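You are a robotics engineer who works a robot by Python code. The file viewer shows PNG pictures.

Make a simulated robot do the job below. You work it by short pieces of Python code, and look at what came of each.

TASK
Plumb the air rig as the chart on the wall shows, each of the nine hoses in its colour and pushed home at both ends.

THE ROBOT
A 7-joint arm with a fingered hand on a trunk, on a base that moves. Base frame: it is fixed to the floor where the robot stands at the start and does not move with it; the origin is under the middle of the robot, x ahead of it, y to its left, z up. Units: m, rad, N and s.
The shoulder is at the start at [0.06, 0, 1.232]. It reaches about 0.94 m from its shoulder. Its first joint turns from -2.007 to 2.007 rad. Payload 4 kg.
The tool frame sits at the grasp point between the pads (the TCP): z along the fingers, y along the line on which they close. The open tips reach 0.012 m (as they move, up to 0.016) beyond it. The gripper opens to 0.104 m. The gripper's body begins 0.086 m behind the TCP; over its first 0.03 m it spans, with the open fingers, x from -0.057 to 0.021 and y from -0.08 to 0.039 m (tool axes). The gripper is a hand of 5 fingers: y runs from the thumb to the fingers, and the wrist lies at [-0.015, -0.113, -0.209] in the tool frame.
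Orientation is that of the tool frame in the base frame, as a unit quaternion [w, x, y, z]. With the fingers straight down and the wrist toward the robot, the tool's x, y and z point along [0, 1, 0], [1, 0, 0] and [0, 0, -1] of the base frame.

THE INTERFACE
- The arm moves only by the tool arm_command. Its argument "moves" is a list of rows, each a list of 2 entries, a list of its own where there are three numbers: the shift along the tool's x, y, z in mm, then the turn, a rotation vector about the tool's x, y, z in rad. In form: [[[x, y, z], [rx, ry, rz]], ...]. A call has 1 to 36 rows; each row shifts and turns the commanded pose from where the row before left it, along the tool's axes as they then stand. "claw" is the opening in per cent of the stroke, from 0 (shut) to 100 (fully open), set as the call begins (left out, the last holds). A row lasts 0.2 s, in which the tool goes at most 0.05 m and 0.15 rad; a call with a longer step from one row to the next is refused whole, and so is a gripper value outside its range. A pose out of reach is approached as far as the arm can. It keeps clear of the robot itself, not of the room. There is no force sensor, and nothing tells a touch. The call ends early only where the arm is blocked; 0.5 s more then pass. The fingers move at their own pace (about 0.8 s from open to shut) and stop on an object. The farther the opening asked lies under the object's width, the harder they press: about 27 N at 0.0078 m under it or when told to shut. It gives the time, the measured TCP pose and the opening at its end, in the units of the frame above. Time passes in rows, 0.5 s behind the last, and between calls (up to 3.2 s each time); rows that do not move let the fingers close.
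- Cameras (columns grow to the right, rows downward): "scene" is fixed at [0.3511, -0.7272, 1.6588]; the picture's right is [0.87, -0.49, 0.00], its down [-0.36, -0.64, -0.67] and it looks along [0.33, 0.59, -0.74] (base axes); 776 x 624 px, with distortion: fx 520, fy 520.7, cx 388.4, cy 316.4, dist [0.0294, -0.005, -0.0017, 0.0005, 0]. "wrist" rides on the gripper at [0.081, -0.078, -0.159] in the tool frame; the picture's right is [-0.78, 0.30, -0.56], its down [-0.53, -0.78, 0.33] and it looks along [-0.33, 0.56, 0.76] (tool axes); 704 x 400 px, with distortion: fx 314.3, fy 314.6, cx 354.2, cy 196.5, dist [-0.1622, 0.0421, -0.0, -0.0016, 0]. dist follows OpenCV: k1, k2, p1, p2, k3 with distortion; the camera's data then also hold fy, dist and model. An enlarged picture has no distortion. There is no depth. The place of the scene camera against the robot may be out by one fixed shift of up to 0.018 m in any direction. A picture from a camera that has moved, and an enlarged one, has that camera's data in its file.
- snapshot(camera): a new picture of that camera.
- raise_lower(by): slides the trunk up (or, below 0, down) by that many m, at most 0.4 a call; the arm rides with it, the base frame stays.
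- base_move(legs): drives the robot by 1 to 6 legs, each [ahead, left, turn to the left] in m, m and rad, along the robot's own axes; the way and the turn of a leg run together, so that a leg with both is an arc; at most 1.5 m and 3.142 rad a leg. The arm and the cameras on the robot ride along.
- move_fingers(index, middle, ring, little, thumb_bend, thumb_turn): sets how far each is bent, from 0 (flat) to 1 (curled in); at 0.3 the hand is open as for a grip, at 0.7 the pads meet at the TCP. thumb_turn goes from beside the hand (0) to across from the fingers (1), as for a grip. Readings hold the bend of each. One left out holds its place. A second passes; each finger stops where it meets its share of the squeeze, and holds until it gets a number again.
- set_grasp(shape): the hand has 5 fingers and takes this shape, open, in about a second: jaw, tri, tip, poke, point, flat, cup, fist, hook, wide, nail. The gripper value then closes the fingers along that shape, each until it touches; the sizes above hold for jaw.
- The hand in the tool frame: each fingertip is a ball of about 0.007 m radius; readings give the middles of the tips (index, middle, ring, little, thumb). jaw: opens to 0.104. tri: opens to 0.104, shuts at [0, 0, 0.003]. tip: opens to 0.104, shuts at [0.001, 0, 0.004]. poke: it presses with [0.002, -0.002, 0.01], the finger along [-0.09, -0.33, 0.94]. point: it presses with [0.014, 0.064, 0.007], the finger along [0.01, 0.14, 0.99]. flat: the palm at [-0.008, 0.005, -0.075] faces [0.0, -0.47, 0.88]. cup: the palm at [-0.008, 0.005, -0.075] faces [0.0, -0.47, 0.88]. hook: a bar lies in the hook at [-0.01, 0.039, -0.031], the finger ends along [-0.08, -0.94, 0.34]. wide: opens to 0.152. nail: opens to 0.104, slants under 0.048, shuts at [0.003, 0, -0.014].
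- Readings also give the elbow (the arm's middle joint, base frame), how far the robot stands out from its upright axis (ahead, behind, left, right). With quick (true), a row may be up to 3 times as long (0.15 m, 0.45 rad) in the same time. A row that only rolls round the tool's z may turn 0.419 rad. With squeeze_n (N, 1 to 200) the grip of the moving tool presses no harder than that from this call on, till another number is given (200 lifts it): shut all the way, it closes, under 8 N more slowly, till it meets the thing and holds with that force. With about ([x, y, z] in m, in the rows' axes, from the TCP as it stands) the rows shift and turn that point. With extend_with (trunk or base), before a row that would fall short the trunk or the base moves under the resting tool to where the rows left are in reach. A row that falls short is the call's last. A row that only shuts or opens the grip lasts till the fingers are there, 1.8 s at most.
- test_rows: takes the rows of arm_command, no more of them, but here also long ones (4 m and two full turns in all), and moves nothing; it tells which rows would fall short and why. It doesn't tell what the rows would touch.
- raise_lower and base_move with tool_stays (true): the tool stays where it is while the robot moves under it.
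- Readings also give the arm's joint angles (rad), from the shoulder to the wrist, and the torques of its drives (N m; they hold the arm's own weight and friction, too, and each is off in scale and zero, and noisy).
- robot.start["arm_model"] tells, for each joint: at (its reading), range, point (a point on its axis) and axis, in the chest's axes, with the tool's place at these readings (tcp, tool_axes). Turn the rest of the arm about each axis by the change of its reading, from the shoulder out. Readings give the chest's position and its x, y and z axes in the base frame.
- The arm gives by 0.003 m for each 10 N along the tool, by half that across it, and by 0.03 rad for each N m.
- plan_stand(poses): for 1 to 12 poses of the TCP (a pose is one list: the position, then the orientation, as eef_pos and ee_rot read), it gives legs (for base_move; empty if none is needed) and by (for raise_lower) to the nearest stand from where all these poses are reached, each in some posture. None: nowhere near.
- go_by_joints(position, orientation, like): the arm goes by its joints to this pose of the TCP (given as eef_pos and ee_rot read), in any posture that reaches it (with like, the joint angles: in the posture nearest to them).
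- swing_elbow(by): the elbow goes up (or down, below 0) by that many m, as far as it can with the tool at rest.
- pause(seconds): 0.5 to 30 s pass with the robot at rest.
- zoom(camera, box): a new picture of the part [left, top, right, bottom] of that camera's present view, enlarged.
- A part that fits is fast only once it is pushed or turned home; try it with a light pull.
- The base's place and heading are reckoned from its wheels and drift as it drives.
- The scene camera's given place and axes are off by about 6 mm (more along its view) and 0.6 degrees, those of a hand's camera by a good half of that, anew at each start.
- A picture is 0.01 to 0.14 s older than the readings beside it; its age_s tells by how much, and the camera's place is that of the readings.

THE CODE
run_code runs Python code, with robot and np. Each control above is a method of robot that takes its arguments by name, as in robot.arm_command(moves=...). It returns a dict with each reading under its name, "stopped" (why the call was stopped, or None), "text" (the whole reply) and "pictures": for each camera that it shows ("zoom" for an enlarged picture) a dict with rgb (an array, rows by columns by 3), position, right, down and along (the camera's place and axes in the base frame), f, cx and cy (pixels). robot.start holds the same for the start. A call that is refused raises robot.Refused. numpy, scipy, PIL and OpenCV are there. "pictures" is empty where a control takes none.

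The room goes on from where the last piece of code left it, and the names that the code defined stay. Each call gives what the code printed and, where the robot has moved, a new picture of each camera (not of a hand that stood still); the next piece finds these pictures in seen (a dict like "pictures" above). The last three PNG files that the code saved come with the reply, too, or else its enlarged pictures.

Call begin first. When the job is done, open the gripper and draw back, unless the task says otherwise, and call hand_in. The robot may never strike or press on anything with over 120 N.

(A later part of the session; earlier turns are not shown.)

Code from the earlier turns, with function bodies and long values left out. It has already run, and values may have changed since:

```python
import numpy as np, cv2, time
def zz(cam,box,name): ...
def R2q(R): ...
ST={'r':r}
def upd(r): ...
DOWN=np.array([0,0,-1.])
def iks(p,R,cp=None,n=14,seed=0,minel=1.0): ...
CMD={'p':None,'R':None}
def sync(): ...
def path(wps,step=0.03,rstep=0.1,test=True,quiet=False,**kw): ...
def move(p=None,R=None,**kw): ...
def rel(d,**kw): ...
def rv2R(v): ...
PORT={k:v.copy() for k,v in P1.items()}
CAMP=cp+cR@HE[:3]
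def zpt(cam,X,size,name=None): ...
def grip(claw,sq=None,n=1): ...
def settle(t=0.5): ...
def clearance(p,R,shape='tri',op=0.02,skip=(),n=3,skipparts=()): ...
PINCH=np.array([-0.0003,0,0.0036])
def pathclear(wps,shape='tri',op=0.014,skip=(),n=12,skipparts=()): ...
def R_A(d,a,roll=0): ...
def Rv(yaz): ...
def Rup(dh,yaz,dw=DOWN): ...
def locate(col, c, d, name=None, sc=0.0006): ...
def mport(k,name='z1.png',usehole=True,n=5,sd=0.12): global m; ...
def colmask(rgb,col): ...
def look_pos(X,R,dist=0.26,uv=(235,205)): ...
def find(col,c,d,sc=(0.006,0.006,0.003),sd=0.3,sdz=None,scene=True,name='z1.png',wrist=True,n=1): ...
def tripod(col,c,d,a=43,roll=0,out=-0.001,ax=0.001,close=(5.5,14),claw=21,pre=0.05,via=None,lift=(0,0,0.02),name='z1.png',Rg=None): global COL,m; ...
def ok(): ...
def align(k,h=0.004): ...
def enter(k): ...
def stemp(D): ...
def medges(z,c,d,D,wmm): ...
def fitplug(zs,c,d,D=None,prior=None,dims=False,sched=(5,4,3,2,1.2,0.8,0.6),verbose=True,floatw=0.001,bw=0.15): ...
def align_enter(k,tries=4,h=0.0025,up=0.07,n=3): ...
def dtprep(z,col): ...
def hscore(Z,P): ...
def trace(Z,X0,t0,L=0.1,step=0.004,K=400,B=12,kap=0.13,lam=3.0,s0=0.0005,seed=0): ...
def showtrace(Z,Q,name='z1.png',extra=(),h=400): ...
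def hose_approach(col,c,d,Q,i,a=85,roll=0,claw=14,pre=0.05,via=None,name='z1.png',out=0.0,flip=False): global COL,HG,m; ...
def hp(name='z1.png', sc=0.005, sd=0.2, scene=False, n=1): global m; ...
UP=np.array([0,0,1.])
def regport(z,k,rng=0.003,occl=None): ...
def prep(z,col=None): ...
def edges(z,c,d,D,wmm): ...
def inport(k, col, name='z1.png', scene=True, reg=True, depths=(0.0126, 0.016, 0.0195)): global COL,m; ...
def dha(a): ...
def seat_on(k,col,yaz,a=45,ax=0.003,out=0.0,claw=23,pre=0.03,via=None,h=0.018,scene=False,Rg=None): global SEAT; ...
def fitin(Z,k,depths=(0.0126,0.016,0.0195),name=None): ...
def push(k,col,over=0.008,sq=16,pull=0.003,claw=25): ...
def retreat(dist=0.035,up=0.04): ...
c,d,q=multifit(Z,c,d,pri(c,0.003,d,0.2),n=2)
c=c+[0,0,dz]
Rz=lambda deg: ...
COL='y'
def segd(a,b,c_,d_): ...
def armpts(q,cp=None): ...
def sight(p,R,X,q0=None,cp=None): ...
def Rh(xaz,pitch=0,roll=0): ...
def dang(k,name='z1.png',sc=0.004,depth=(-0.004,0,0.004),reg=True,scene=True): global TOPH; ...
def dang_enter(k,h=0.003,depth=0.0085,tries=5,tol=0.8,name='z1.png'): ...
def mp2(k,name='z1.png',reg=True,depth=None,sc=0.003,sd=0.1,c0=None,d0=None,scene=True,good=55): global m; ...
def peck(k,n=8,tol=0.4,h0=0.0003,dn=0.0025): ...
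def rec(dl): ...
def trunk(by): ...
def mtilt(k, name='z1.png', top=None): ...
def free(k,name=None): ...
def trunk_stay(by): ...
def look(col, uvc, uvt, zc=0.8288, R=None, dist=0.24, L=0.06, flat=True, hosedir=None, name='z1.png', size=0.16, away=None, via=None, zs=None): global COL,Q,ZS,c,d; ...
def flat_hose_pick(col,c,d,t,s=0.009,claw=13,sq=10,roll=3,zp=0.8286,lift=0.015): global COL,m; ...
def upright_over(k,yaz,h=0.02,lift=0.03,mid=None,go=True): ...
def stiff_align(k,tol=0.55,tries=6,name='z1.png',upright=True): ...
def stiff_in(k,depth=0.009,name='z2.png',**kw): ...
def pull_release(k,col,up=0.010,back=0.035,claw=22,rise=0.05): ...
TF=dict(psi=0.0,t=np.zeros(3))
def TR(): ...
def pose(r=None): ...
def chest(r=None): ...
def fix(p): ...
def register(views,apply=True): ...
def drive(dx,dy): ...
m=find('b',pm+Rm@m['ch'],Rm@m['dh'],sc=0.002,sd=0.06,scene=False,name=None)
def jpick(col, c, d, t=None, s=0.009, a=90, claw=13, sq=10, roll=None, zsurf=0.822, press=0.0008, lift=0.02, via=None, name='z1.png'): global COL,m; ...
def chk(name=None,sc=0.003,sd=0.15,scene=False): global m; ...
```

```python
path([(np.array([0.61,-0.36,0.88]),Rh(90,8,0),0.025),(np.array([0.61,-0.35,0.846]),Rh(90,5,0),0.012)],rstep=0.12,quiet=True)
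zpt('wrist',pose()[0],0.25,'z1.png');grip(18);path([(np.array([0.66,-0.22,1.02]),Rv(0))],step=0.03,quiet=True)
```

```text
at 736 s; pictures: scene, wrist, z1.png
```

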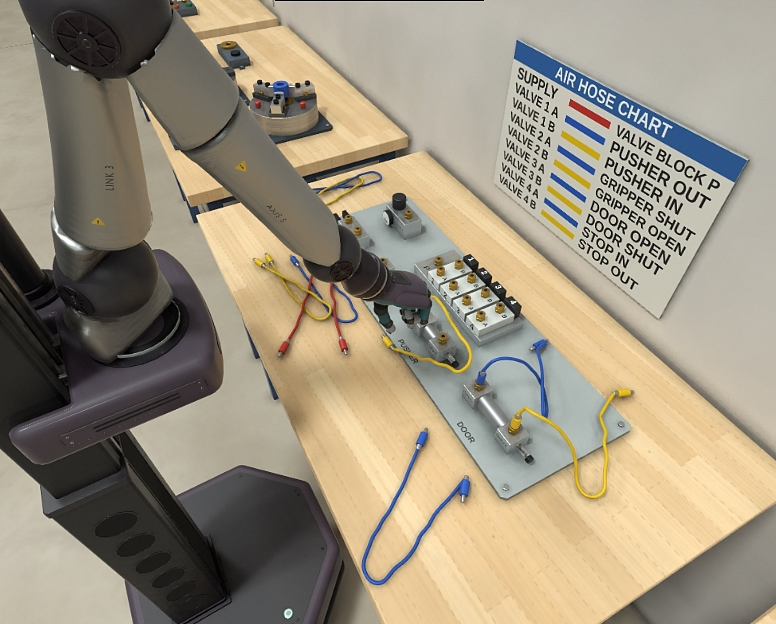

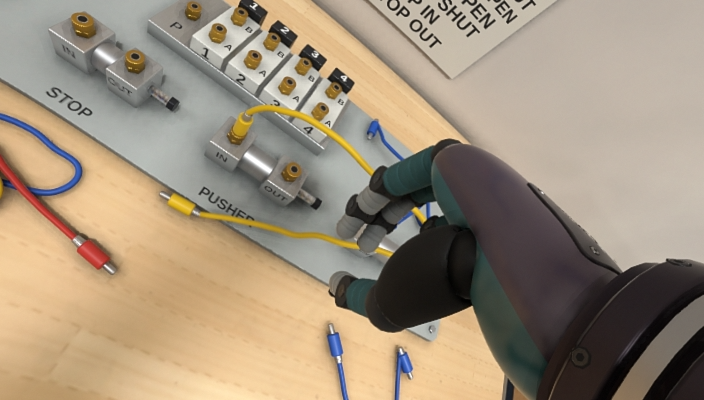

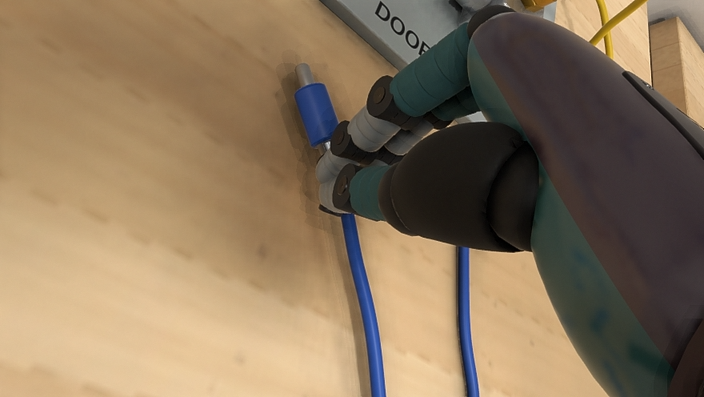

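```python
look('b',(422,438),(426,427),name='z2.png')
jpick('b',c,d,a=90,s=0.008,press=0.0015)
```

```text
clear [(54.0, 'ttip', 'table', 1.0)]
c [ 0.6402 -0.3344  0.8283] az 37 pitch -0 inl [105, 117] hose az 36 z [6.2 5.4 4.5 3.5 2.6 2.2 2.1 2.1] score [0.9 0.9 0.9 0.9 0.9 0.9 0.9 0.9]
 clear [(38.2, 'itip', 'table', 1.0), (10.2, 'itip', 'table', 1.0), (-1.8, 'itip', 'table', 1.0)]
  t=740.8 locate score 1.00 inl [103] shift [-0.3  0.7 -0.4] hand [28.9  2.4 15.1] a=90.0 dy=-0.01
  t=745.3 score 1.00 inl [91] c [ 0.6409 -0.3351  0.8441] az 34 pitch -5 | hand [29.1  1.2  8.8] a=85.7 dy=0.04
  z at grip 0.8330 (aim 0.8320) top [7.  0.4 7.1] [[9.7, 9.1, 4.3], [-7.5, 7.2, 5.0], [-0.6, -9.6, 4.4]]
at 745 s; pictures: scene, wrist, z2.png, z1.png
```

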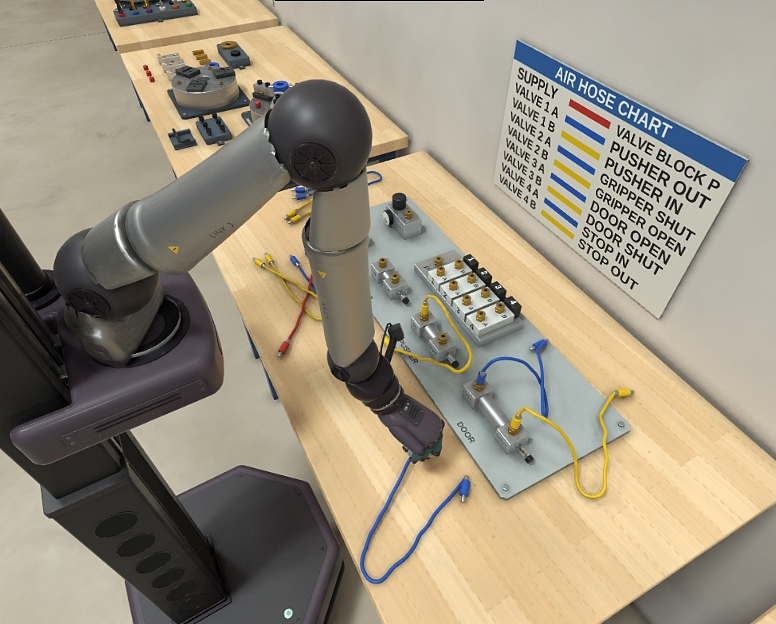

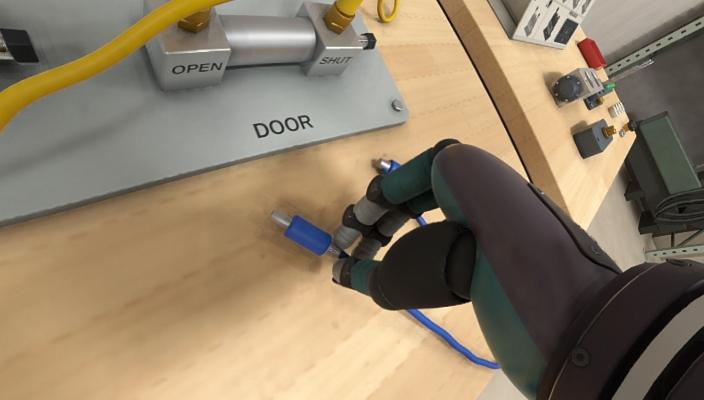

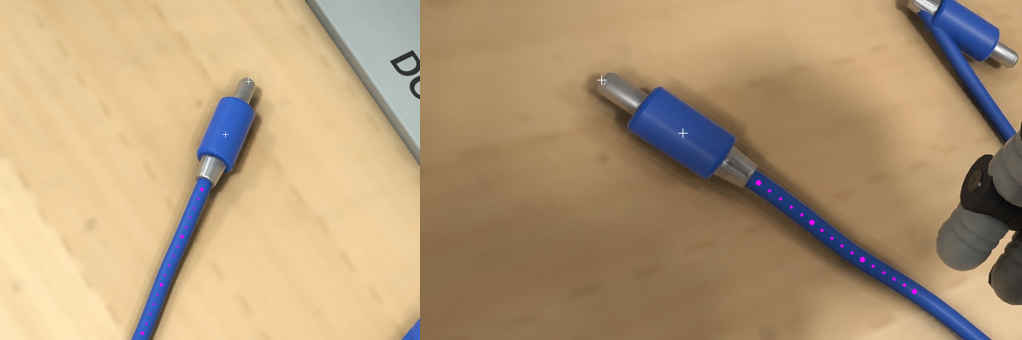

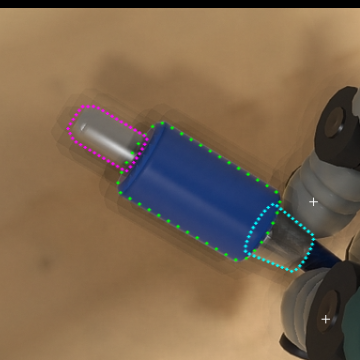

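```python
dh=m['dh']
mid=[(CMD['p']+[0.0,0.0,0.09],Rh(37,30,0)),(np.array([0.66,-0.30,1.03]),Rup(dh,-10)),(np.array([0.72,-0.23,1.02]),Rup(dh,66))]
print(pathclear(mid,op=0.003))
path(mid,step=0.02,rstep=0.1,quiet=True);settle();chk('z2.png')
upright_over('PO',66,h=0.02,lift=0.03);mp2('PO','z1.png',sc=0.004,sd=0.15);
```

```text
[(26.2, 'itip', 'table', 0.08), (96.4, 'ipip', 'DOhose', 0.58), (105.2, 'cam', 'table', 1.0)]
  t=753.8 score 0.98 inl [111] c [ 0.7264 -0.2342  0.9912] az -146 pitch -80 | hand [27.7 -1.4  8.4] a=90.6 dy=-0.10
    top [5.6 0.9 8.6] [[8.8, 8.8, 3.7], [-9.5, 6.7, 4.4], [0.0, -7.7, 3.8]]
 entry clear [(-13.3, 'cam', 'table'), (14.4, 'ipip', 'PIplug'), (15.3, 'ipip', 'PIhose')] sight (18, 'tdip', 0.47)
 clear [(43.8, 'ipip', 'PIhose', 1.0), (15.3, 'cam', 'table', 1.0)]
  t=756.2 inl [17, 87] reg 4.5 [-0.2  0.5  0.2] hand [28.4  6.6  6.2] TIP [ 2.5 15.8 20.8] tilt [ 5.9 16.5] open 0.0
at 757 s; pictures: scene, wrist, z2.png, z1.png
```

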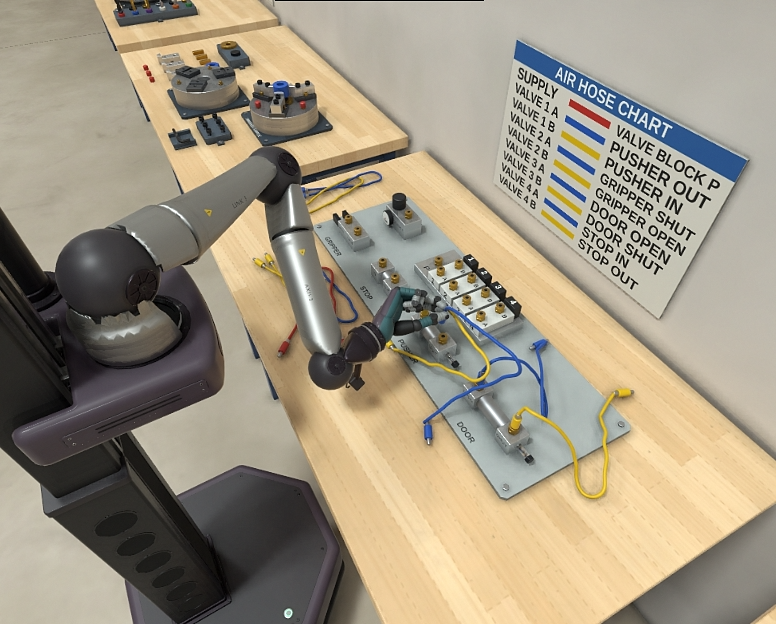

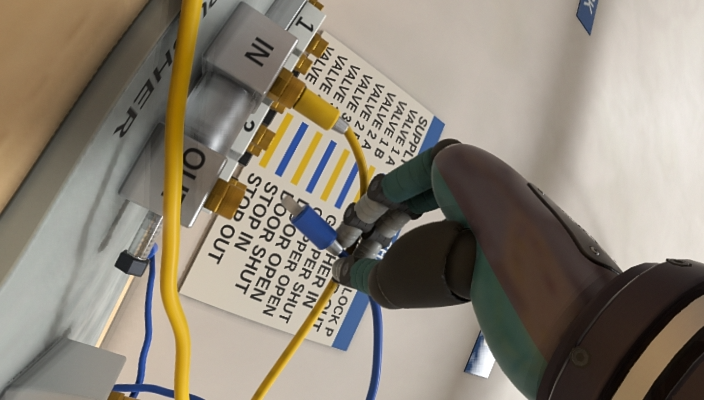

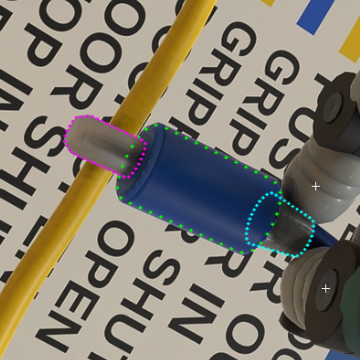

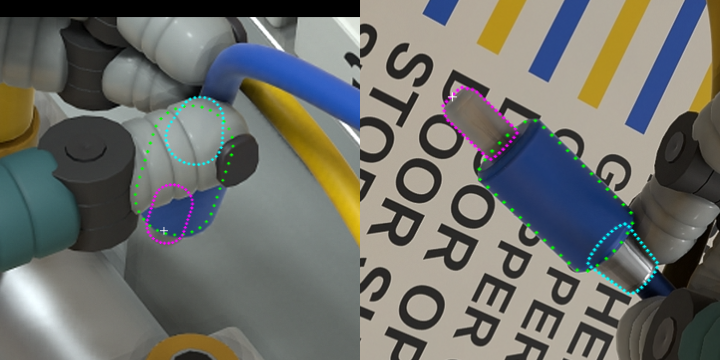

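```python
print(m['dh'],np.round((m['ch']-m['dh']*0.0222)*1000,1),np.round(np.array(ST['r']['fingertips'])[[0,1,4]]*1000,1).tolist())
for yaz in (35,45,55,66): print(yaz,end='');upright_over('PO',yaz,go=False)
```

```text
[ 0.976   0.2155 -0.0321] [6.8 1.8 6.9] [[8.5, 11.5, 4.1], [-9.3, 6.3, 4.7], [1.0, -7.9, 4.1]]
35 entry clear [(4.3, 'mpip', 'PIhose'), (4.9, 'ipip', 'PIplug'), (7.9, 'ipip', 'PIhose')] sight (29, 'ttip', 0.6)
 clear [(20.0, 'ipip', 'PIhose', 0.25), (9.7, 'ipip', 'PIhose', 1.0)]
45 entry clear [(1.2, 'mpip', 'PIhose'), (3.4, 'ipip', 'PIplug'), (6.4, 'ipip', 'PIhose')] sight (28, 'ttip', 0.55)
 clear [(20.3, 'cam', 'table', 0.08), (8.5, 'ipip', 'PIhose', 1.0)]
55 entry clear [(5.4, 'mpip', 'PIhose'), (7.0, 'ipip', 'PIplug'), (10.0, 'ipip', 'PIhose')] sight (27, 'tdip', 0.53)
 clear [(20.0, 'cam', 'table', 0.08), (12.0, 'ipip', 'PIhose', 1.0)]
66 entry clear [(12.1, 'cam', 'table'), (14.6, 'mpip', 'PIhose'), (14.8, 'ipip', 'PIplug')] sight (22, 'tdip', 0.45)
 clear [(19.6, 'cam', 'table', 0.08), (19.5, 'ipip', 'PIhose', 1.0)]
at 757 s; pictures: none, as the robot has not moved
```

```python
LEAN=dict(v=0.0)
def dtarget():
    u=CMD['R']@CAMP;u[2]=0;u/=np.linalg.norm(u);d=DOWN+LEAN['v']*u;return d/np.linalg.norm(d)
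def guard(p,R,k,lim=3):
    p=p+np.clip(m['pt']-CMD['p'],-0.006,0.006)
    cl=[x for x in clearance(p,R,op=0.003,n=8,skip=(k,)) if not x[2].endswith('hose')]
    if cl[0][0]<lim: raise RuntimeError('too close %s'%cl[:2])
def tipto(k,h,upright=True,step=0.005,gain=1.0,yaw=0):
    dR=np.eye(3)
    if upright:
        ax=np.cross(m['d'],dtarget());s=np.linalg.norm(ax)
        if s>0.012: dR=rv2R(ax/s*np.arcsin(s))
    dR=Rz(yaw)@dR
    tip2=m['pt']+dR@(m['tip']-m['pt']);e=PORT[k]+[0,0,h]-tip2;e[:2]=e[:2]-(1-gain)*(PORT[k]-m['tip'])[:2]
    guard(CMD['p']+e,dR@CMD['R'],k)
    move(CMD['p']+e,dR@CMD['R'],step=step,rstep=0.06,quiet=True,test=False);settle()
def stiff_align(k,tol=0.55,tries=6,name='z1.png',minq=18):
    for i in range(tries):
        if min(m['q'])<minq: raise RuntimeError('poor fit')
        tl=np.linalg.norm(m['d']-dtarget())
        if np.linalg.norm(m['err'][:2])<tol and m['err'][2]<3.5 and tl<0.06: return True
        far=m['err'][2]>8 or np.linalg.norm(m['err'][:2])>3
        tipto(k,0.004 if far else 0.0018,upright=tl>(0.03 if far else 0.05),gain=1.0 if (far or np.linalg.norm(m['err'][:2])>1.2) else 0.7)
        mp2(k,name,sc=0.002,sd=0.06,good=50)
    return np.linalg.norm(m['err'][:2])<tol+0.3
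def stiff_in(k,depth=0.009,name='z2.png',**kw):
    e=m['err']/1000;p1=CMD['p']+[-e[0]*0.5,-e[1]*0.5,-e[2]-depth];guard(p1+UP*0.002,CMD['R'],k)
    path([(CMD['p']+[-e[0]*0.5,-e[1]*0.5,0],None,0.003),(p1,None,0.0025)],test=False,quiet=True,**kw);settle()
    mp2(k,name,sc=0.003,sd=0.1,good=45)
LEAN['v']=0.04
tipto('PO',0.012,yaw=-8);mp2('PO','z1.png',sc=0.003,sd=0.1);print(m['dh'],clearance(*pose(),op=0.003))
```

```text
t=760.1 inl [70, 108] reg 4.6 [-0.   1.1 -0.7] hand [28.4  6.7  6.3] TIP [ 0.7  0.1 11.8] tilt [-3.6  1. ] open 0.0
[ 0.9765  0.2069 -0.0602] [(10.2, 'ipip', 'PIhose'), (14.1, 'mpip', 'PIhose'), (16.4, 'ipip', 'PIplug')]
at 760 s; pictures: scene, wrist, z1.png
```

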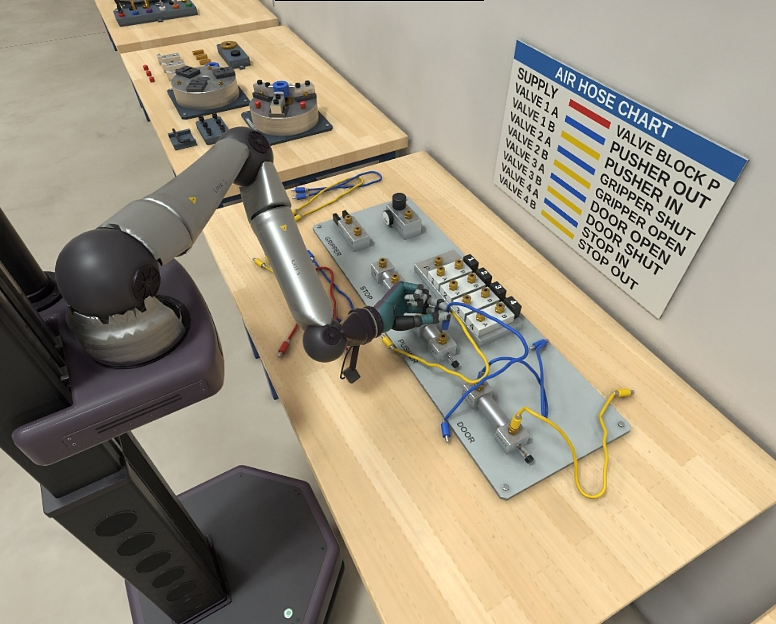

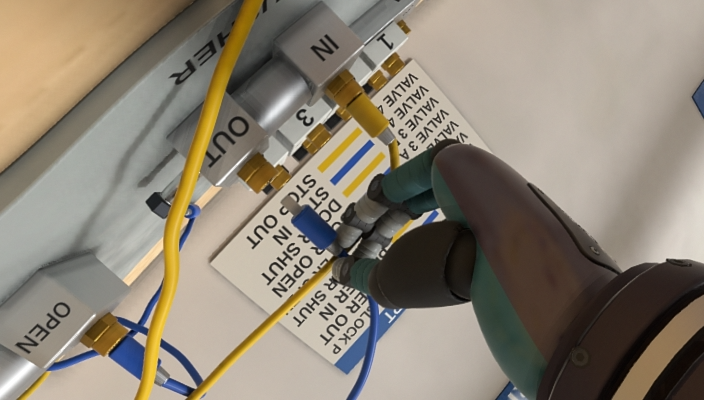

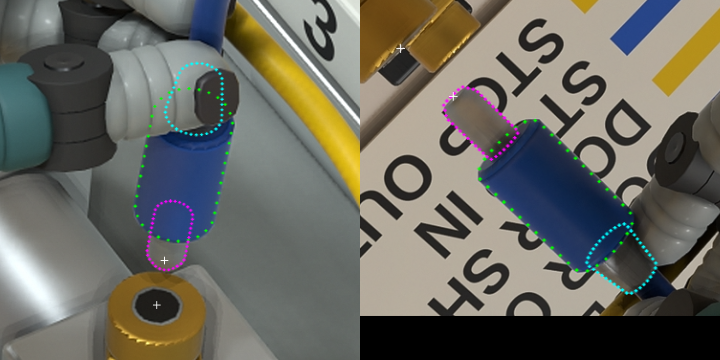

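```python
def push_on(k,steps=(0.006,0.005,0.003),sq=20):
    ch0=m['ch'].copy()
    for i,s in enumerate(steps):
        guard(CMD['p']+DOWN*s*0.5,CMD['R'],k,lim=1)
        lat=m['d'][:2]*0.02
        rel([lat[0],lat[1],-s],step=0.003,test=False,quiet=True,squeeze_n=sq);inport(k,COL,'z2.png')
        if m['h']<13.1: return True
        if np.linalg.norm(m['ch']-ch0)>0.007: print('slipped');return False
    return False
if stiff_align('PO'):
    stiff_in('PO')
    if m['err'][2]<-4 and np.linalg.norm(m['err'][:2])<1.2: print(push_on('PO'))
```

```text
t=761.6 inl [51, 110] reg 4.0 [-0.2  2.2 -0.2] hand [27.8  6.6  7.6] TIP [ 0.8 -0.4  4.6] tilt [-3.7  0.4] open 0.0
  t=762.8 inl [57, 114] reg 4.3 [-0.3  1.5  0.4] hand [28.   6.5  7.5] TIP [ 0.5 -0.3  1.7] tilt [-3.4 -0.1] open 0.0
  t=763.9 inl [70, 118] reg 4.1 [-0.   1.2 -0.7] hand [28.1  6.3  7.1] TIP [ 0.1 -0.5  2.1] tilt [-3.4 -0.3] open 0.0
  t=766.2 inl [47, 94] reg 4.2 [-0.3  1.5  0.4] hand [27.8  5.2  6.5] TIP [ 0.4  0.2 -5.9] tilt [-3.1  0.5] open 0.0
  t=767.9 inl [44, 80] reg 4.5 [-0.4  0.2  1.7] hand [26.5  5.1  7. ] H 14.9 tilt [-1.7  1.8] open 0.0
at [ 0.7763 -0.1808  0.9216] err mm [2.8 1.2 4.4] rad [-0.004 -0.011  0.001] open 0.0
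  t=769.6 inl [46, 80] reg 4.8 [ 0.   0.6 -0.6] hand [26.   4.6  7.2] H 12.9 tilt [-1.9  1.2] open 0.0
True
at 770 s; pictures: scene, wrist, z1.png, z2.png
```

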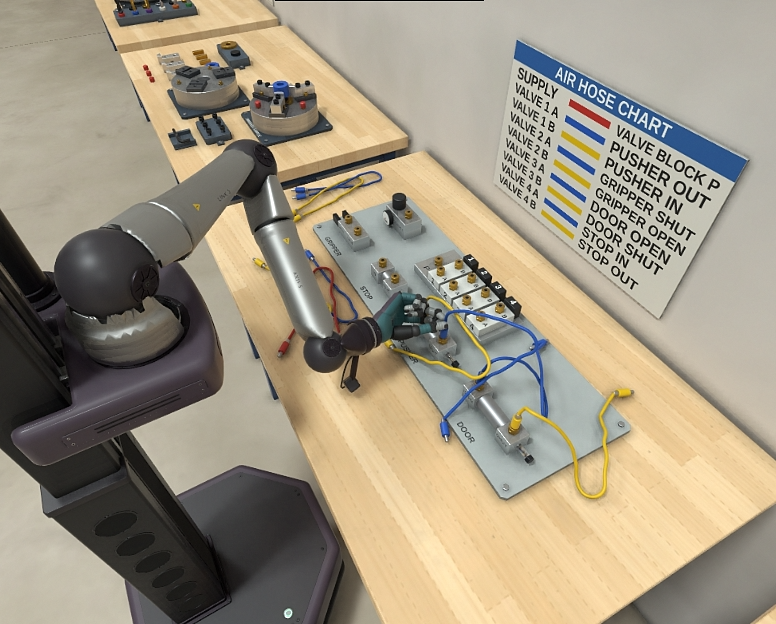

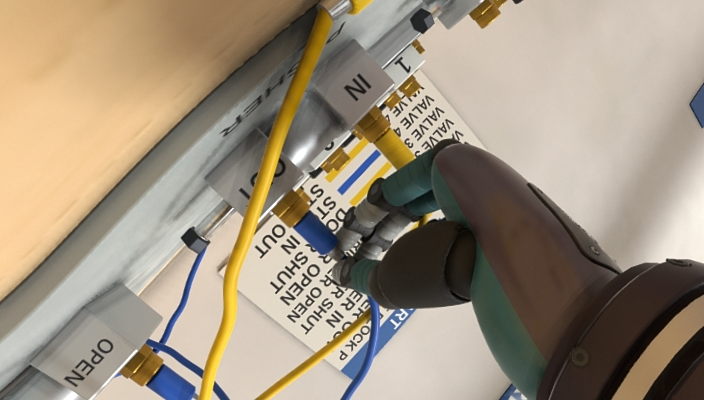

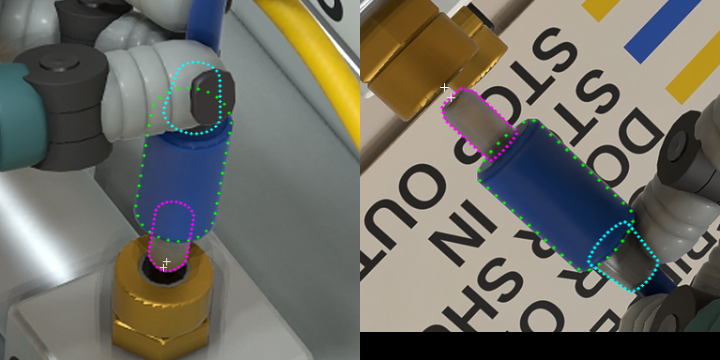

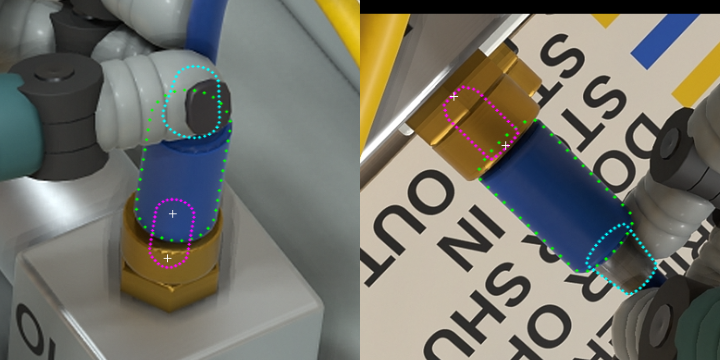

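```python
pull_release('PO','b',back=0.05,rise=0.09)
path([(np.array([0.66,-0.10,1.06]),Rv(10))],rstep=0.14,step=0.03,quiet=True);settle()
zz('scene',[370,240,670,520],'z1.png');
```

```text
t=770.7 inl [44, 71] reg 4.5 [ 0.   0.4 -0.5] hand [28.6  6.9  8.8] H 13.1 tilt [-1.7  1.7] open 0.0
H under pull 13.1 {'DO': 'b', 'DS': 'y', 'PI': 'y', 'PO': 'b'}
at 779 s; pictures: scene, wrist, z3.png, z1.png
```

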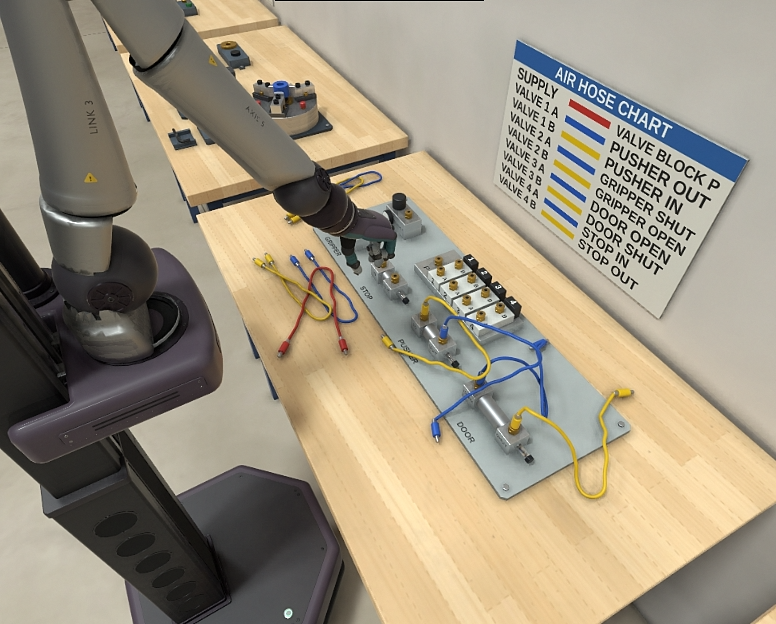

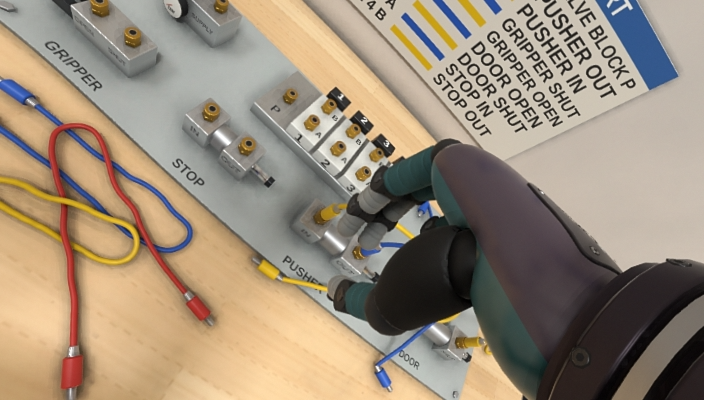

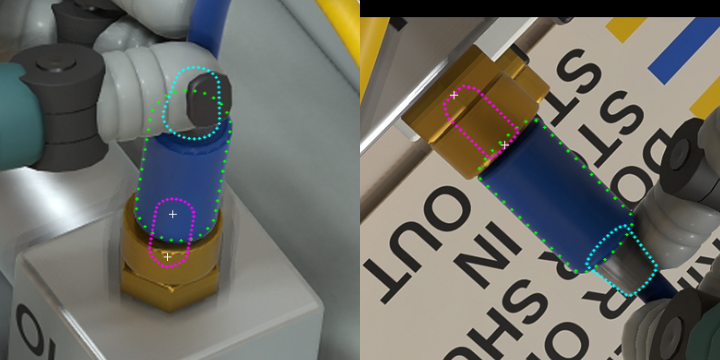

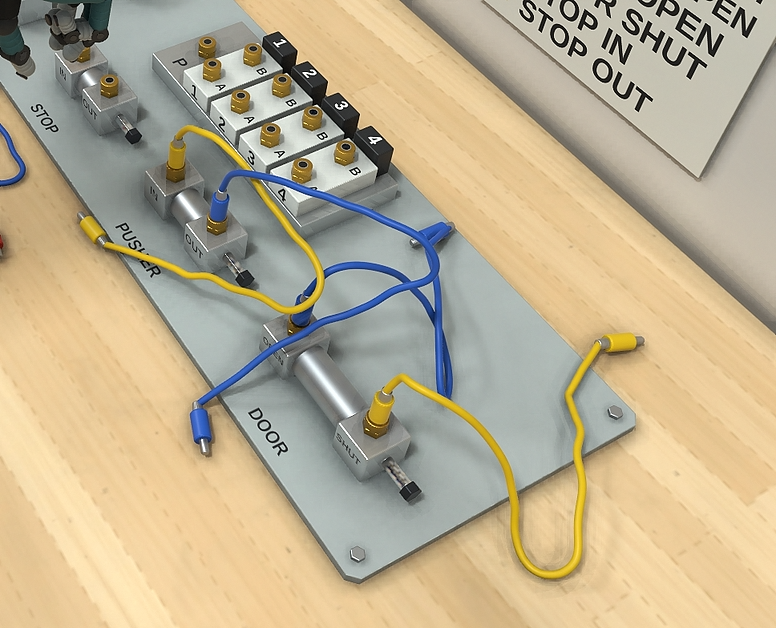

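```python
drive(0.0,0.12)
VIEWS=[((0.76,-0.04,1.06),Rv(0)),((0.78,0.02,1.06),Rv(-20))]
register(VIEWS)
zz('scene',[230,210,400,370],'z1.png')
path([(np.array([0.58,0.04,0.95]),Rv(0))],step=0.04,quiet=True);settle();zz('wrist',[20,60,400,330],'z2.png');
```

```text
[0.2269, 0.0021, 0.008] None
obs [8, 7] shift mm [ 1.7 -0.1] yaw mrad 3.2 max res 1.6
at 786 s; pictures: scene, wrist, none.png, z1.png, z2.png
```

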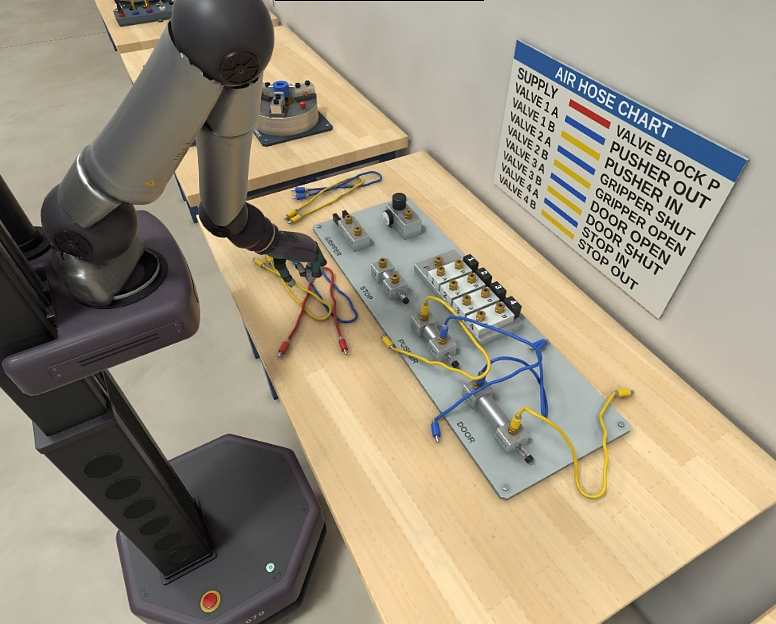

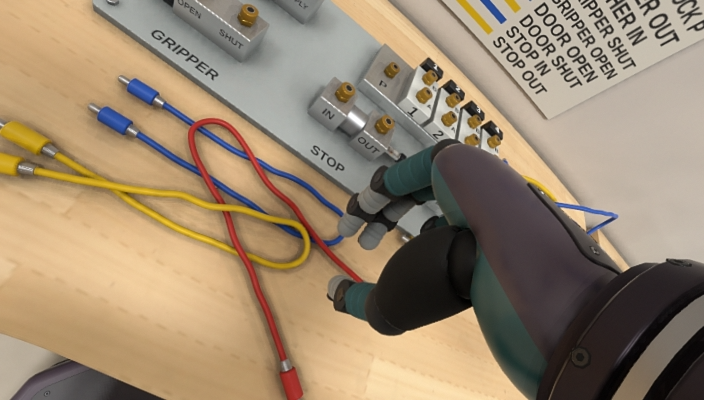

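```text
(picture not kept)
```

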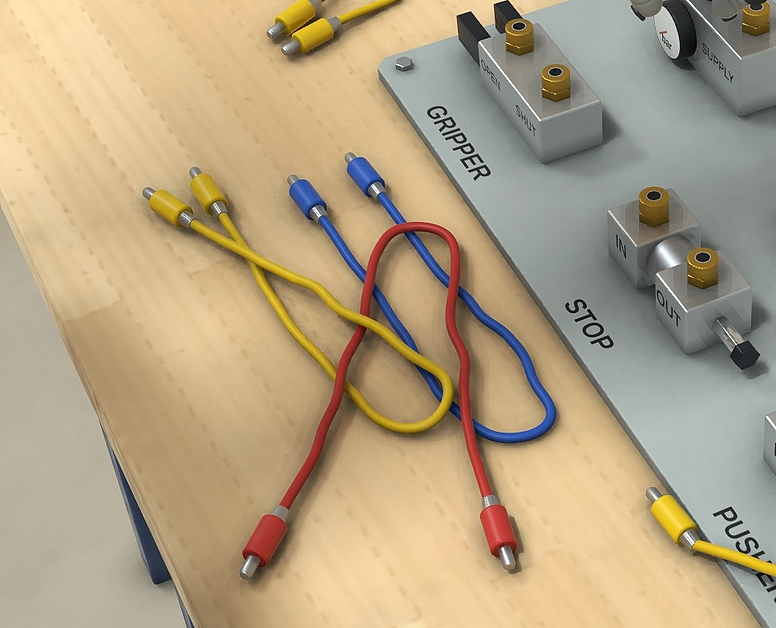

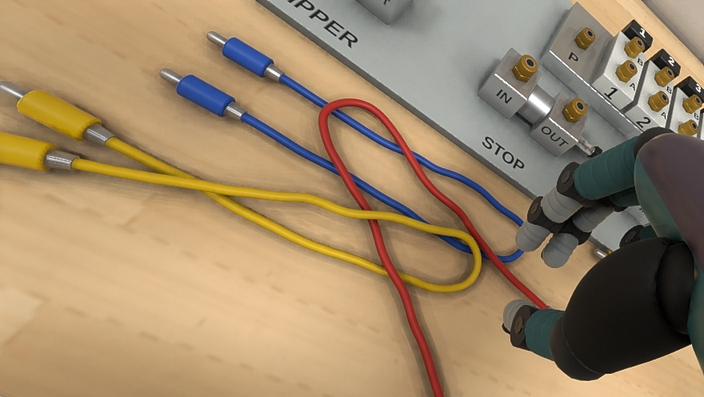

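```python
def reach(p,R,n=1):
    s=iks(np.array(p),R,n=n,minel=0.95);return [(round(o[0],2),np.round(o[1],1).tolist()) for o in s[:2]]
print(ST['r']['joint angles'])
for xaz in (-140,-110,-60,0,70,130,180,220,250):
    print(xaz,reach([0.61,-0.07,0.833],Rh(xaz),4),reach([0.60,-0.40,0.833],Rh(xaz),4))
```

```text
[0.59, 0.787, 0.689, 2.588, -2.691, 0.846, 2.494]
-140 [(0.88, [1.1, 1.5, 0.9, 1.7, -0.8, 1.1, -2.1]), (0.74, [-0.1, 1.3, -0.6, 1.7, -2.1, -1.3, -0.2])] [(0.3, [0.5, 1.6, -1.0, 0.8, -2.2, -1.7, -0.3]), (0.17, [0.6, 1.6, -0.8, 0.8, 0.8, 1.7, 2.8])]
-110 [(0.66, [-0.4, 1.4, -0.8, 1.6, -2.2, -1.3, -0.5]), (0.64, [0.9, 1.5, 0.9, 1.6, -0.9, 1.3, -2.4])] [(0.53, [0.4, 1.6, -0.8, 0.9, 0.6, 1.5, 2.4]), (0.4, [0.3, 1.7, -1.2, 0.9, -2.2, -1.6, -0.8])]
-60 [(0.67, [-0.5, 1.3, -0.6, 1.7, 0.4, 0.9, 2.3]), (0.19, [0.7, 1.4, 0.8, 1.7, -1.2, 1.4, -2.8])] [(1.11, [0.2, 1.4, -0.7, 1.3, 0.3, 0.9, 1.9]), (0.58, [0.6, 1.2, -0.1, 1.3, -0.6, 0.9, 2.4])]
0 [(0.59, [-0.8, 1.3, -0.7, 2.1, 0.3, 0.2, 1.7]), (0.59, [-0.9, 1.4, -0.8, 2.1, 1.0, 0.3, 1.1])] [(0.91, [0.3, 1.2, -0.6, 1.7, 0.5, -0.1, 0.6]), (0.91, [0.2, 1.3, -0.6, 1.7, -0.3, -0.1, 1.5])]
70 [(0.34, [0.1, 1.1, -0.1, 2.3, 0.1, -0.9, 0.2])] [(0.58, [1.4, 1.2, 0.4, 1.7, -1.0, -0.2, 0.1]), (0.31, [1.5, 1.2, 0.5, 1.7, 2.6, 0.1, 2.7])]
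130 [(0.53, [1.1, 1.2, 0.5, 2.1, -1.0, -0.2, -0.5]), (0.53, [1.1, 1.2, 0.5, 2.1, 2.3, 0.2, 2.4])] [(0.82, [0.9, 1.3, -0.4, 1.2, -1.9, -1.2, 0.6]), (0.43, [1.5, 1.4, 0.7, 1.2, -0.1, 0.8, -1.9])]
180 [(0.81, [0.3, 1.1, -0.3, 1.8, -2.0, -0.9, 0.1]), (0.73, [1.2, 1.4, 0.8, 1.8, -0.7, 0.7, -1.7])] [(0.55, [1.3, 1.6, 0.8, 0.9, -0.5, 1.5, -2.4]), (0.4, [0.7, 1.5, -0.7, 0.9, -2.1, -1.6, 0.2])]
220 [(0.88, [1.1, 1.5, 0.9, 1.7, -0.8, 1.1, -2.1]), (0.74, [-0.1, 1.3, -0.6, 1.7, -2.1, -1.3, -0.2])] [(0.3, [0.5, 1.6, -1.0, 0.8, -2.2, -1.7, -0.3]), (0.17, [0.6, 1.6, -0.8, 0.8, 0.8, 1.7, 2.8])]
250 [(0.66, [-0.4, 1.4, -0.8, 1.6, -2.2, -1.3, -0.5]), (0.64, [0.9, 1.5, 0.9, 1.6, -0.9, 1.3, -2.4])] [(0.53, [0.4, 1.6, -0.8, 0.9, 0.6, 1.5, 2.4]), (0.4, [0.3, 1.7, -1.2, 0.9, -2.2, -1.6, -0.8])]
at 786 s; pictures: none, as the robot has not moved
```

```python
def goj(p,R,like=None):
    po=TR().T@(np.array(p)-TF['t']);Ro=TR().T@R;kw={} if like is None else dict(like=[float(v) for v in like])
    r=upd(robot.go_by_joints(position=[float(v) for v in po],orientation=[float(v) for v in R2q(Ro)],**kw));sync();print('q',np.round(r['joint angles'],2));return r
path([(np.array([0.66,0.0,1.10]),Rv(0))],step=0.04,quiet=True)
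goj([0.70,0.05,1.10],Rh(0),like=[-0.8,1.0,-0.7,2.0,0.3,0.2,1.6]);settle()
look('r',(343,346),(347,355),name='z2.png',via=[(np.array([0.64,0.0,1.05]),Rh(-90))])
print(ST['r']['joint angles'])
```

```text
at [ 0.6641 -0.0027  1.0992] err mm [ 4.1 -2.7 -0.8] rad [-0.003 -0.006  0.001] open 0.0212
q [-1.1   0.7  -0.97  1.8  -0.08  1.06  1.84]
 clear [(194.6, 'ttip', 'PIhose', 1.0), (54.0, 'ttip', 'table', 1.0)]
c [ 0.615  -0.0658  0.8288] az -102 pitch -3 inl [119, 112] hose az -103 z [8.7 8.2 7.8 7.4 7.  6.9 7.1 7.3] score [0.8 0.9 0.9 0.9 0.9 0.9 0.9 1. ]
[-0.583, 1.267, -0.813, 1.58, 0.829, 1.419, 2.707]
at 798 s; pictures: scene, wrist, z2.png
```

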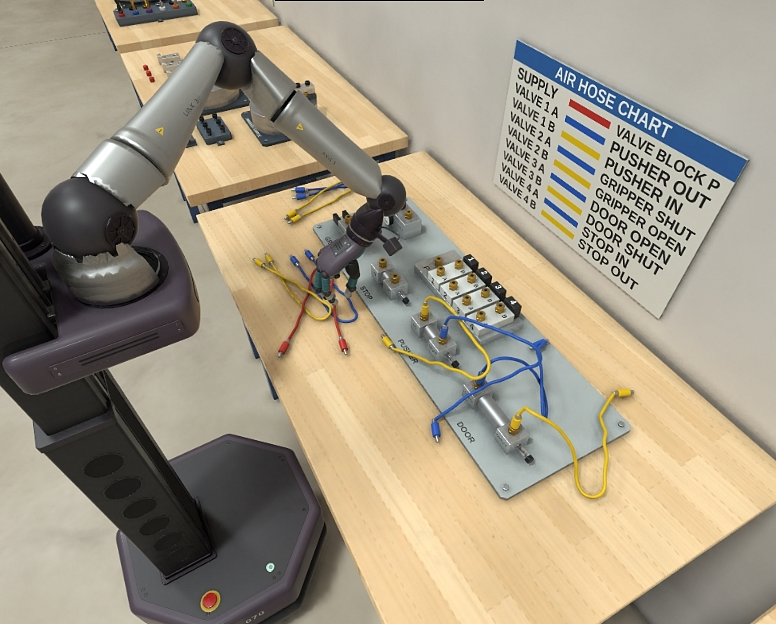

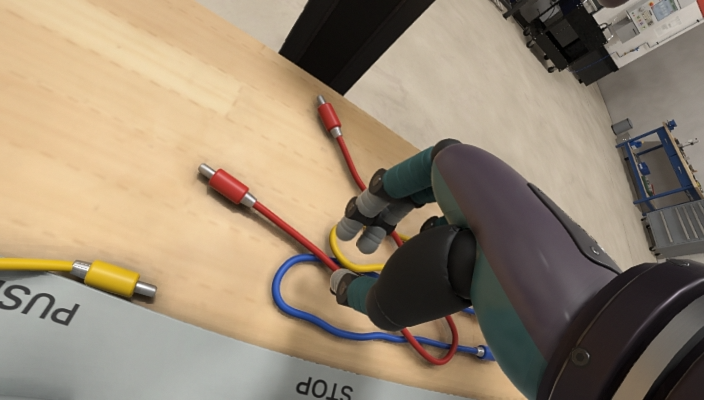

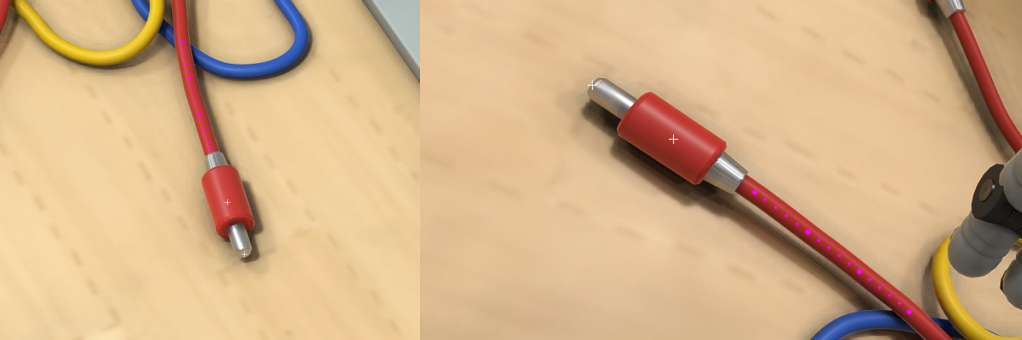

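```python
def spick(col,c,d,claw=17,sq=6,roll=3,zsurf=0.822,press=0.0015,lift=0.02,via=None,name=None,ax=0.0,flip=False):
    # flat pick by the sleeve
    global m,COL
    COL=col;t=np.array([d[0],d[1],0.]);t/=np.linalg.norm(t);X=c+ax*d
    Rg=R_A(-t if flip else t,90,roll);tg=PINCH+[0,0.0007,0]
    low=min((Rg@np.array(p_))[2]-r_ for p_,r_ in (((0.009,0.014,0.004),0.007),((-0.0085,0.014,0.004),0.007),((0.001,-0.0145,0.003),0.0087)))
    pg=X-Rg@tg;pg[2]=zsurf-low-press;X=pg+Rg@tg
    wps=(via or [])+[(pg+UP*0.045,Rg),(pg+UP*0.018,Rg,0.012)];print(' clear',pathclear(wps+[(pg,Rg)],op=0.018))
    path(wps,claw=claw,rstep=0.14,quiet=True);settle()
    m=locate(col,c,d);e=X-(m['pt']+m['Rt']@tg);e[2]=0.5*e[2]+0.5*(X-(pose()[0]+pose()[1]@tg))[2]
    if np.linalg.norm(m['shift'])>0.004: raise RuntimeError('plug moved?')
    rel(e,step=0.006,test=False,quiet=True);grip(0,sq=sq)
    m['ch']=Rg.T@(c-pg)+[0,0,0.002];m['dh']=Rg.T@d
    if lift: rel(UP*lift,step=0.007,test=False,quiet=True);print('  open',ST['r']['opening'])
spick('r',c,d)
path([(np.array([0.65,0.03,1.02]),Rh(-95,-15,0),0.025),(np.array([0.73,0.18,1.16]),Rh(-50,-30,0),0.025),(np.array([0.76,0.20,1.27]),Rh(0,-30,0),0.025)],rstep=0.14,quiet=True)
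print(ST['r']['opening']);zz('scene',[220,100,460,370],'z1.png');
```

```text
clear [(43.4, 'itip', 'table', 1.0), (16.4, 'itip', 'table', 1.0), (-1.6, 'itip', 'table', 1.0)]
  t=800.2 locate score 0.85 inl [75] shift [ 1.  -0.3 -0.7] hand [-0.1  0.3 23.4] a=87.8 dy=-0.00
  open 0.0097
at [0.7582 0.2046 1.2695] err mm [-1.8  4.6 -0.5] rad [-0.008  0.002 -0.001] open 0.0095
0.0095
at 810 s; pictures: scene, wrist, z1.png
```

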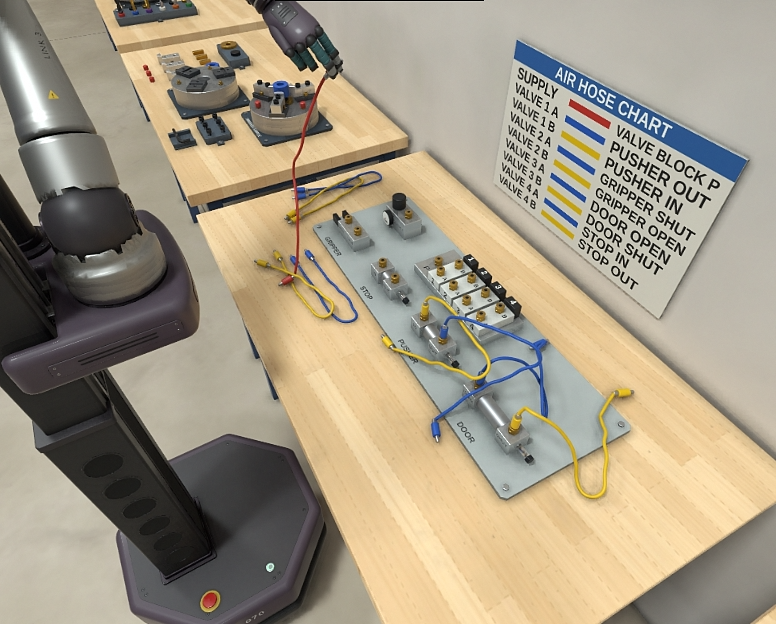

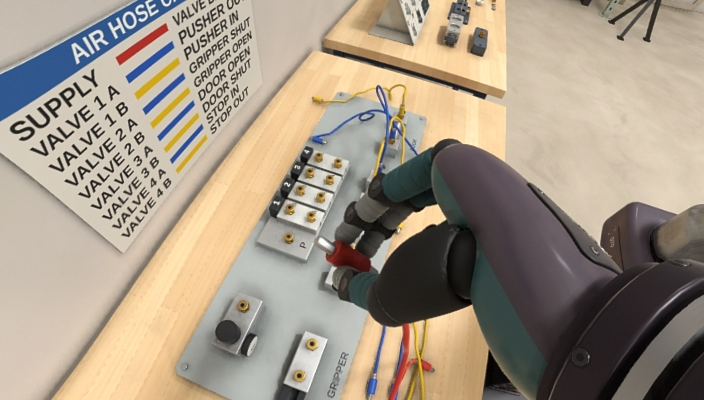

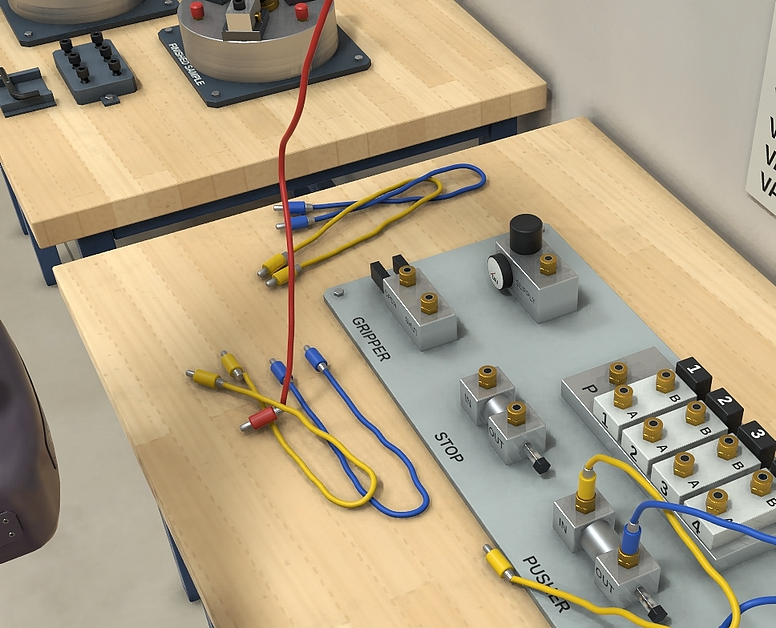

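```python
path([(np.array([0.76,0.20,1.32]),None,0.015),(np.array([0.72,0.18,1.38]),Rh(20,-30,0),0.015)],rstep=0.14,quiet=True)
print(ST['r']['opening']);zz('scene',[220,100,460,370],'z1.png');
```

```text
0.0094
at 814 s; pictures: scene, wrist, z1.png
```

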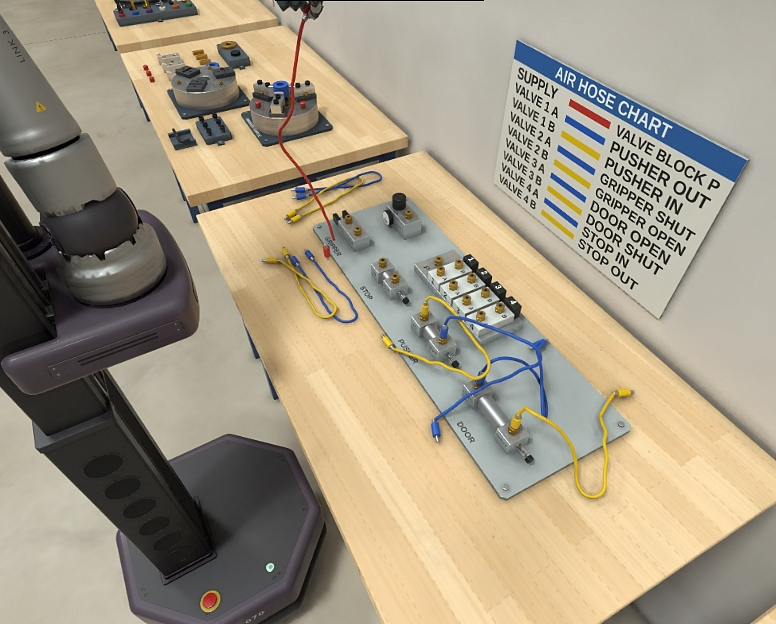

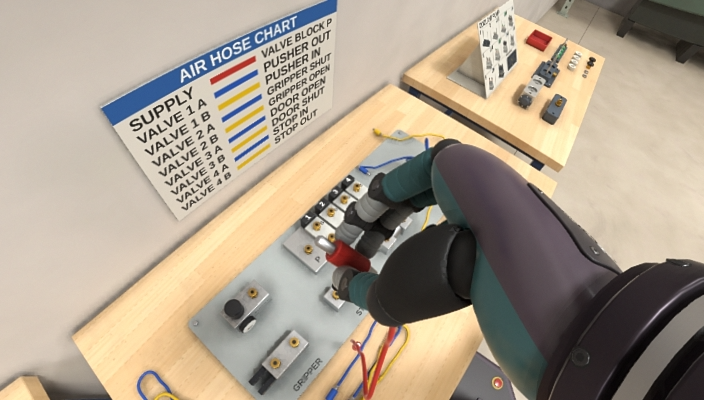

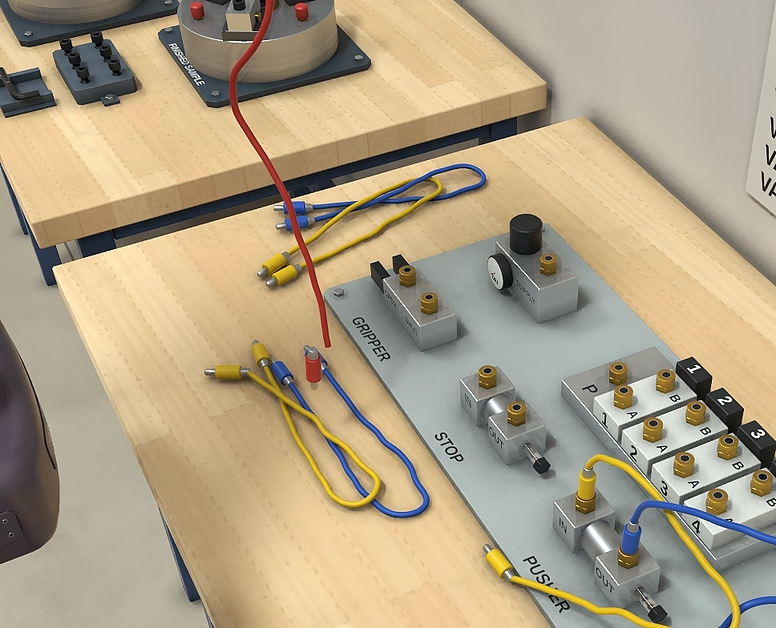

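```python
path([(np.array([0.63,-0.10,1.40]),Rh(50,-25,0),0.03),(np.array([0.58,-0.37,1.38]),Rh(72,-20,0),0.03),(None,None),(None,None),(np.array([0.58,-0.38,1.22]),None,0.025)],rstep=0.14,quiet=True)
zz('scene',[300,300,600,620],'z1.png')
path([(np.array([0.60,-0.38,0.95]),Rh(72,-10,3),0.03),(np.array([0.60,-0.37,0.85]),Rh(72,0,3),0.02),(np.array([0.60,-0.37,0.836]),None,0.006)],rstep=0.14,quiet=True)
print(ST['r']['opening'])
```

```text
TEST: would fall short: row 6, 7, 8, 9, 10, 11, 12, 13, 14, 15, 16, 17, 18, 19, 20 (row 6: joint 2 at its end (1 is at the shoulder); short by 0.028 m and 0.052 rad; another posture of the arm reaches the last pose; with extend_with the robot looks for a place from which the rows are in reach)
Traceback (most recent call last):
  File "code178", line 1, in <module>
    path([(np.array([0.63,-0.10,1.40]),Rh(50,-25,0),0.03),(np.array([0.58,-0.37,1.38]),Rh(72,-20,0),0.03),(None,None),(None,None),(np.array([0.58,-0.38,1.22]),None,0.025)],rstep=0.14,quiet=True)
    ~~~~^^^^^^^^^^^^^^^^^^^^^^^^^^^^^^^^^^^^^^^^^^^^^^^^^^^^^^^^^^^^^^^^^^^^^^^^^^^^^^^^^^^^^^^^^^^^^^^^^^^^^^^^^^^^^^^^^^^^^^^^^^^^^^^^^^^^^^^^^^^^^^^^^^^^^^^^^^^^^^^^^^^^^^^^^^^^^^^^^^^^^^^^^^
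  File "code8", line 28, in path
    raise RuntimeError('unreachable')
RuntimeError: unreachable
at 817 s; pictures: scene, wrist
```

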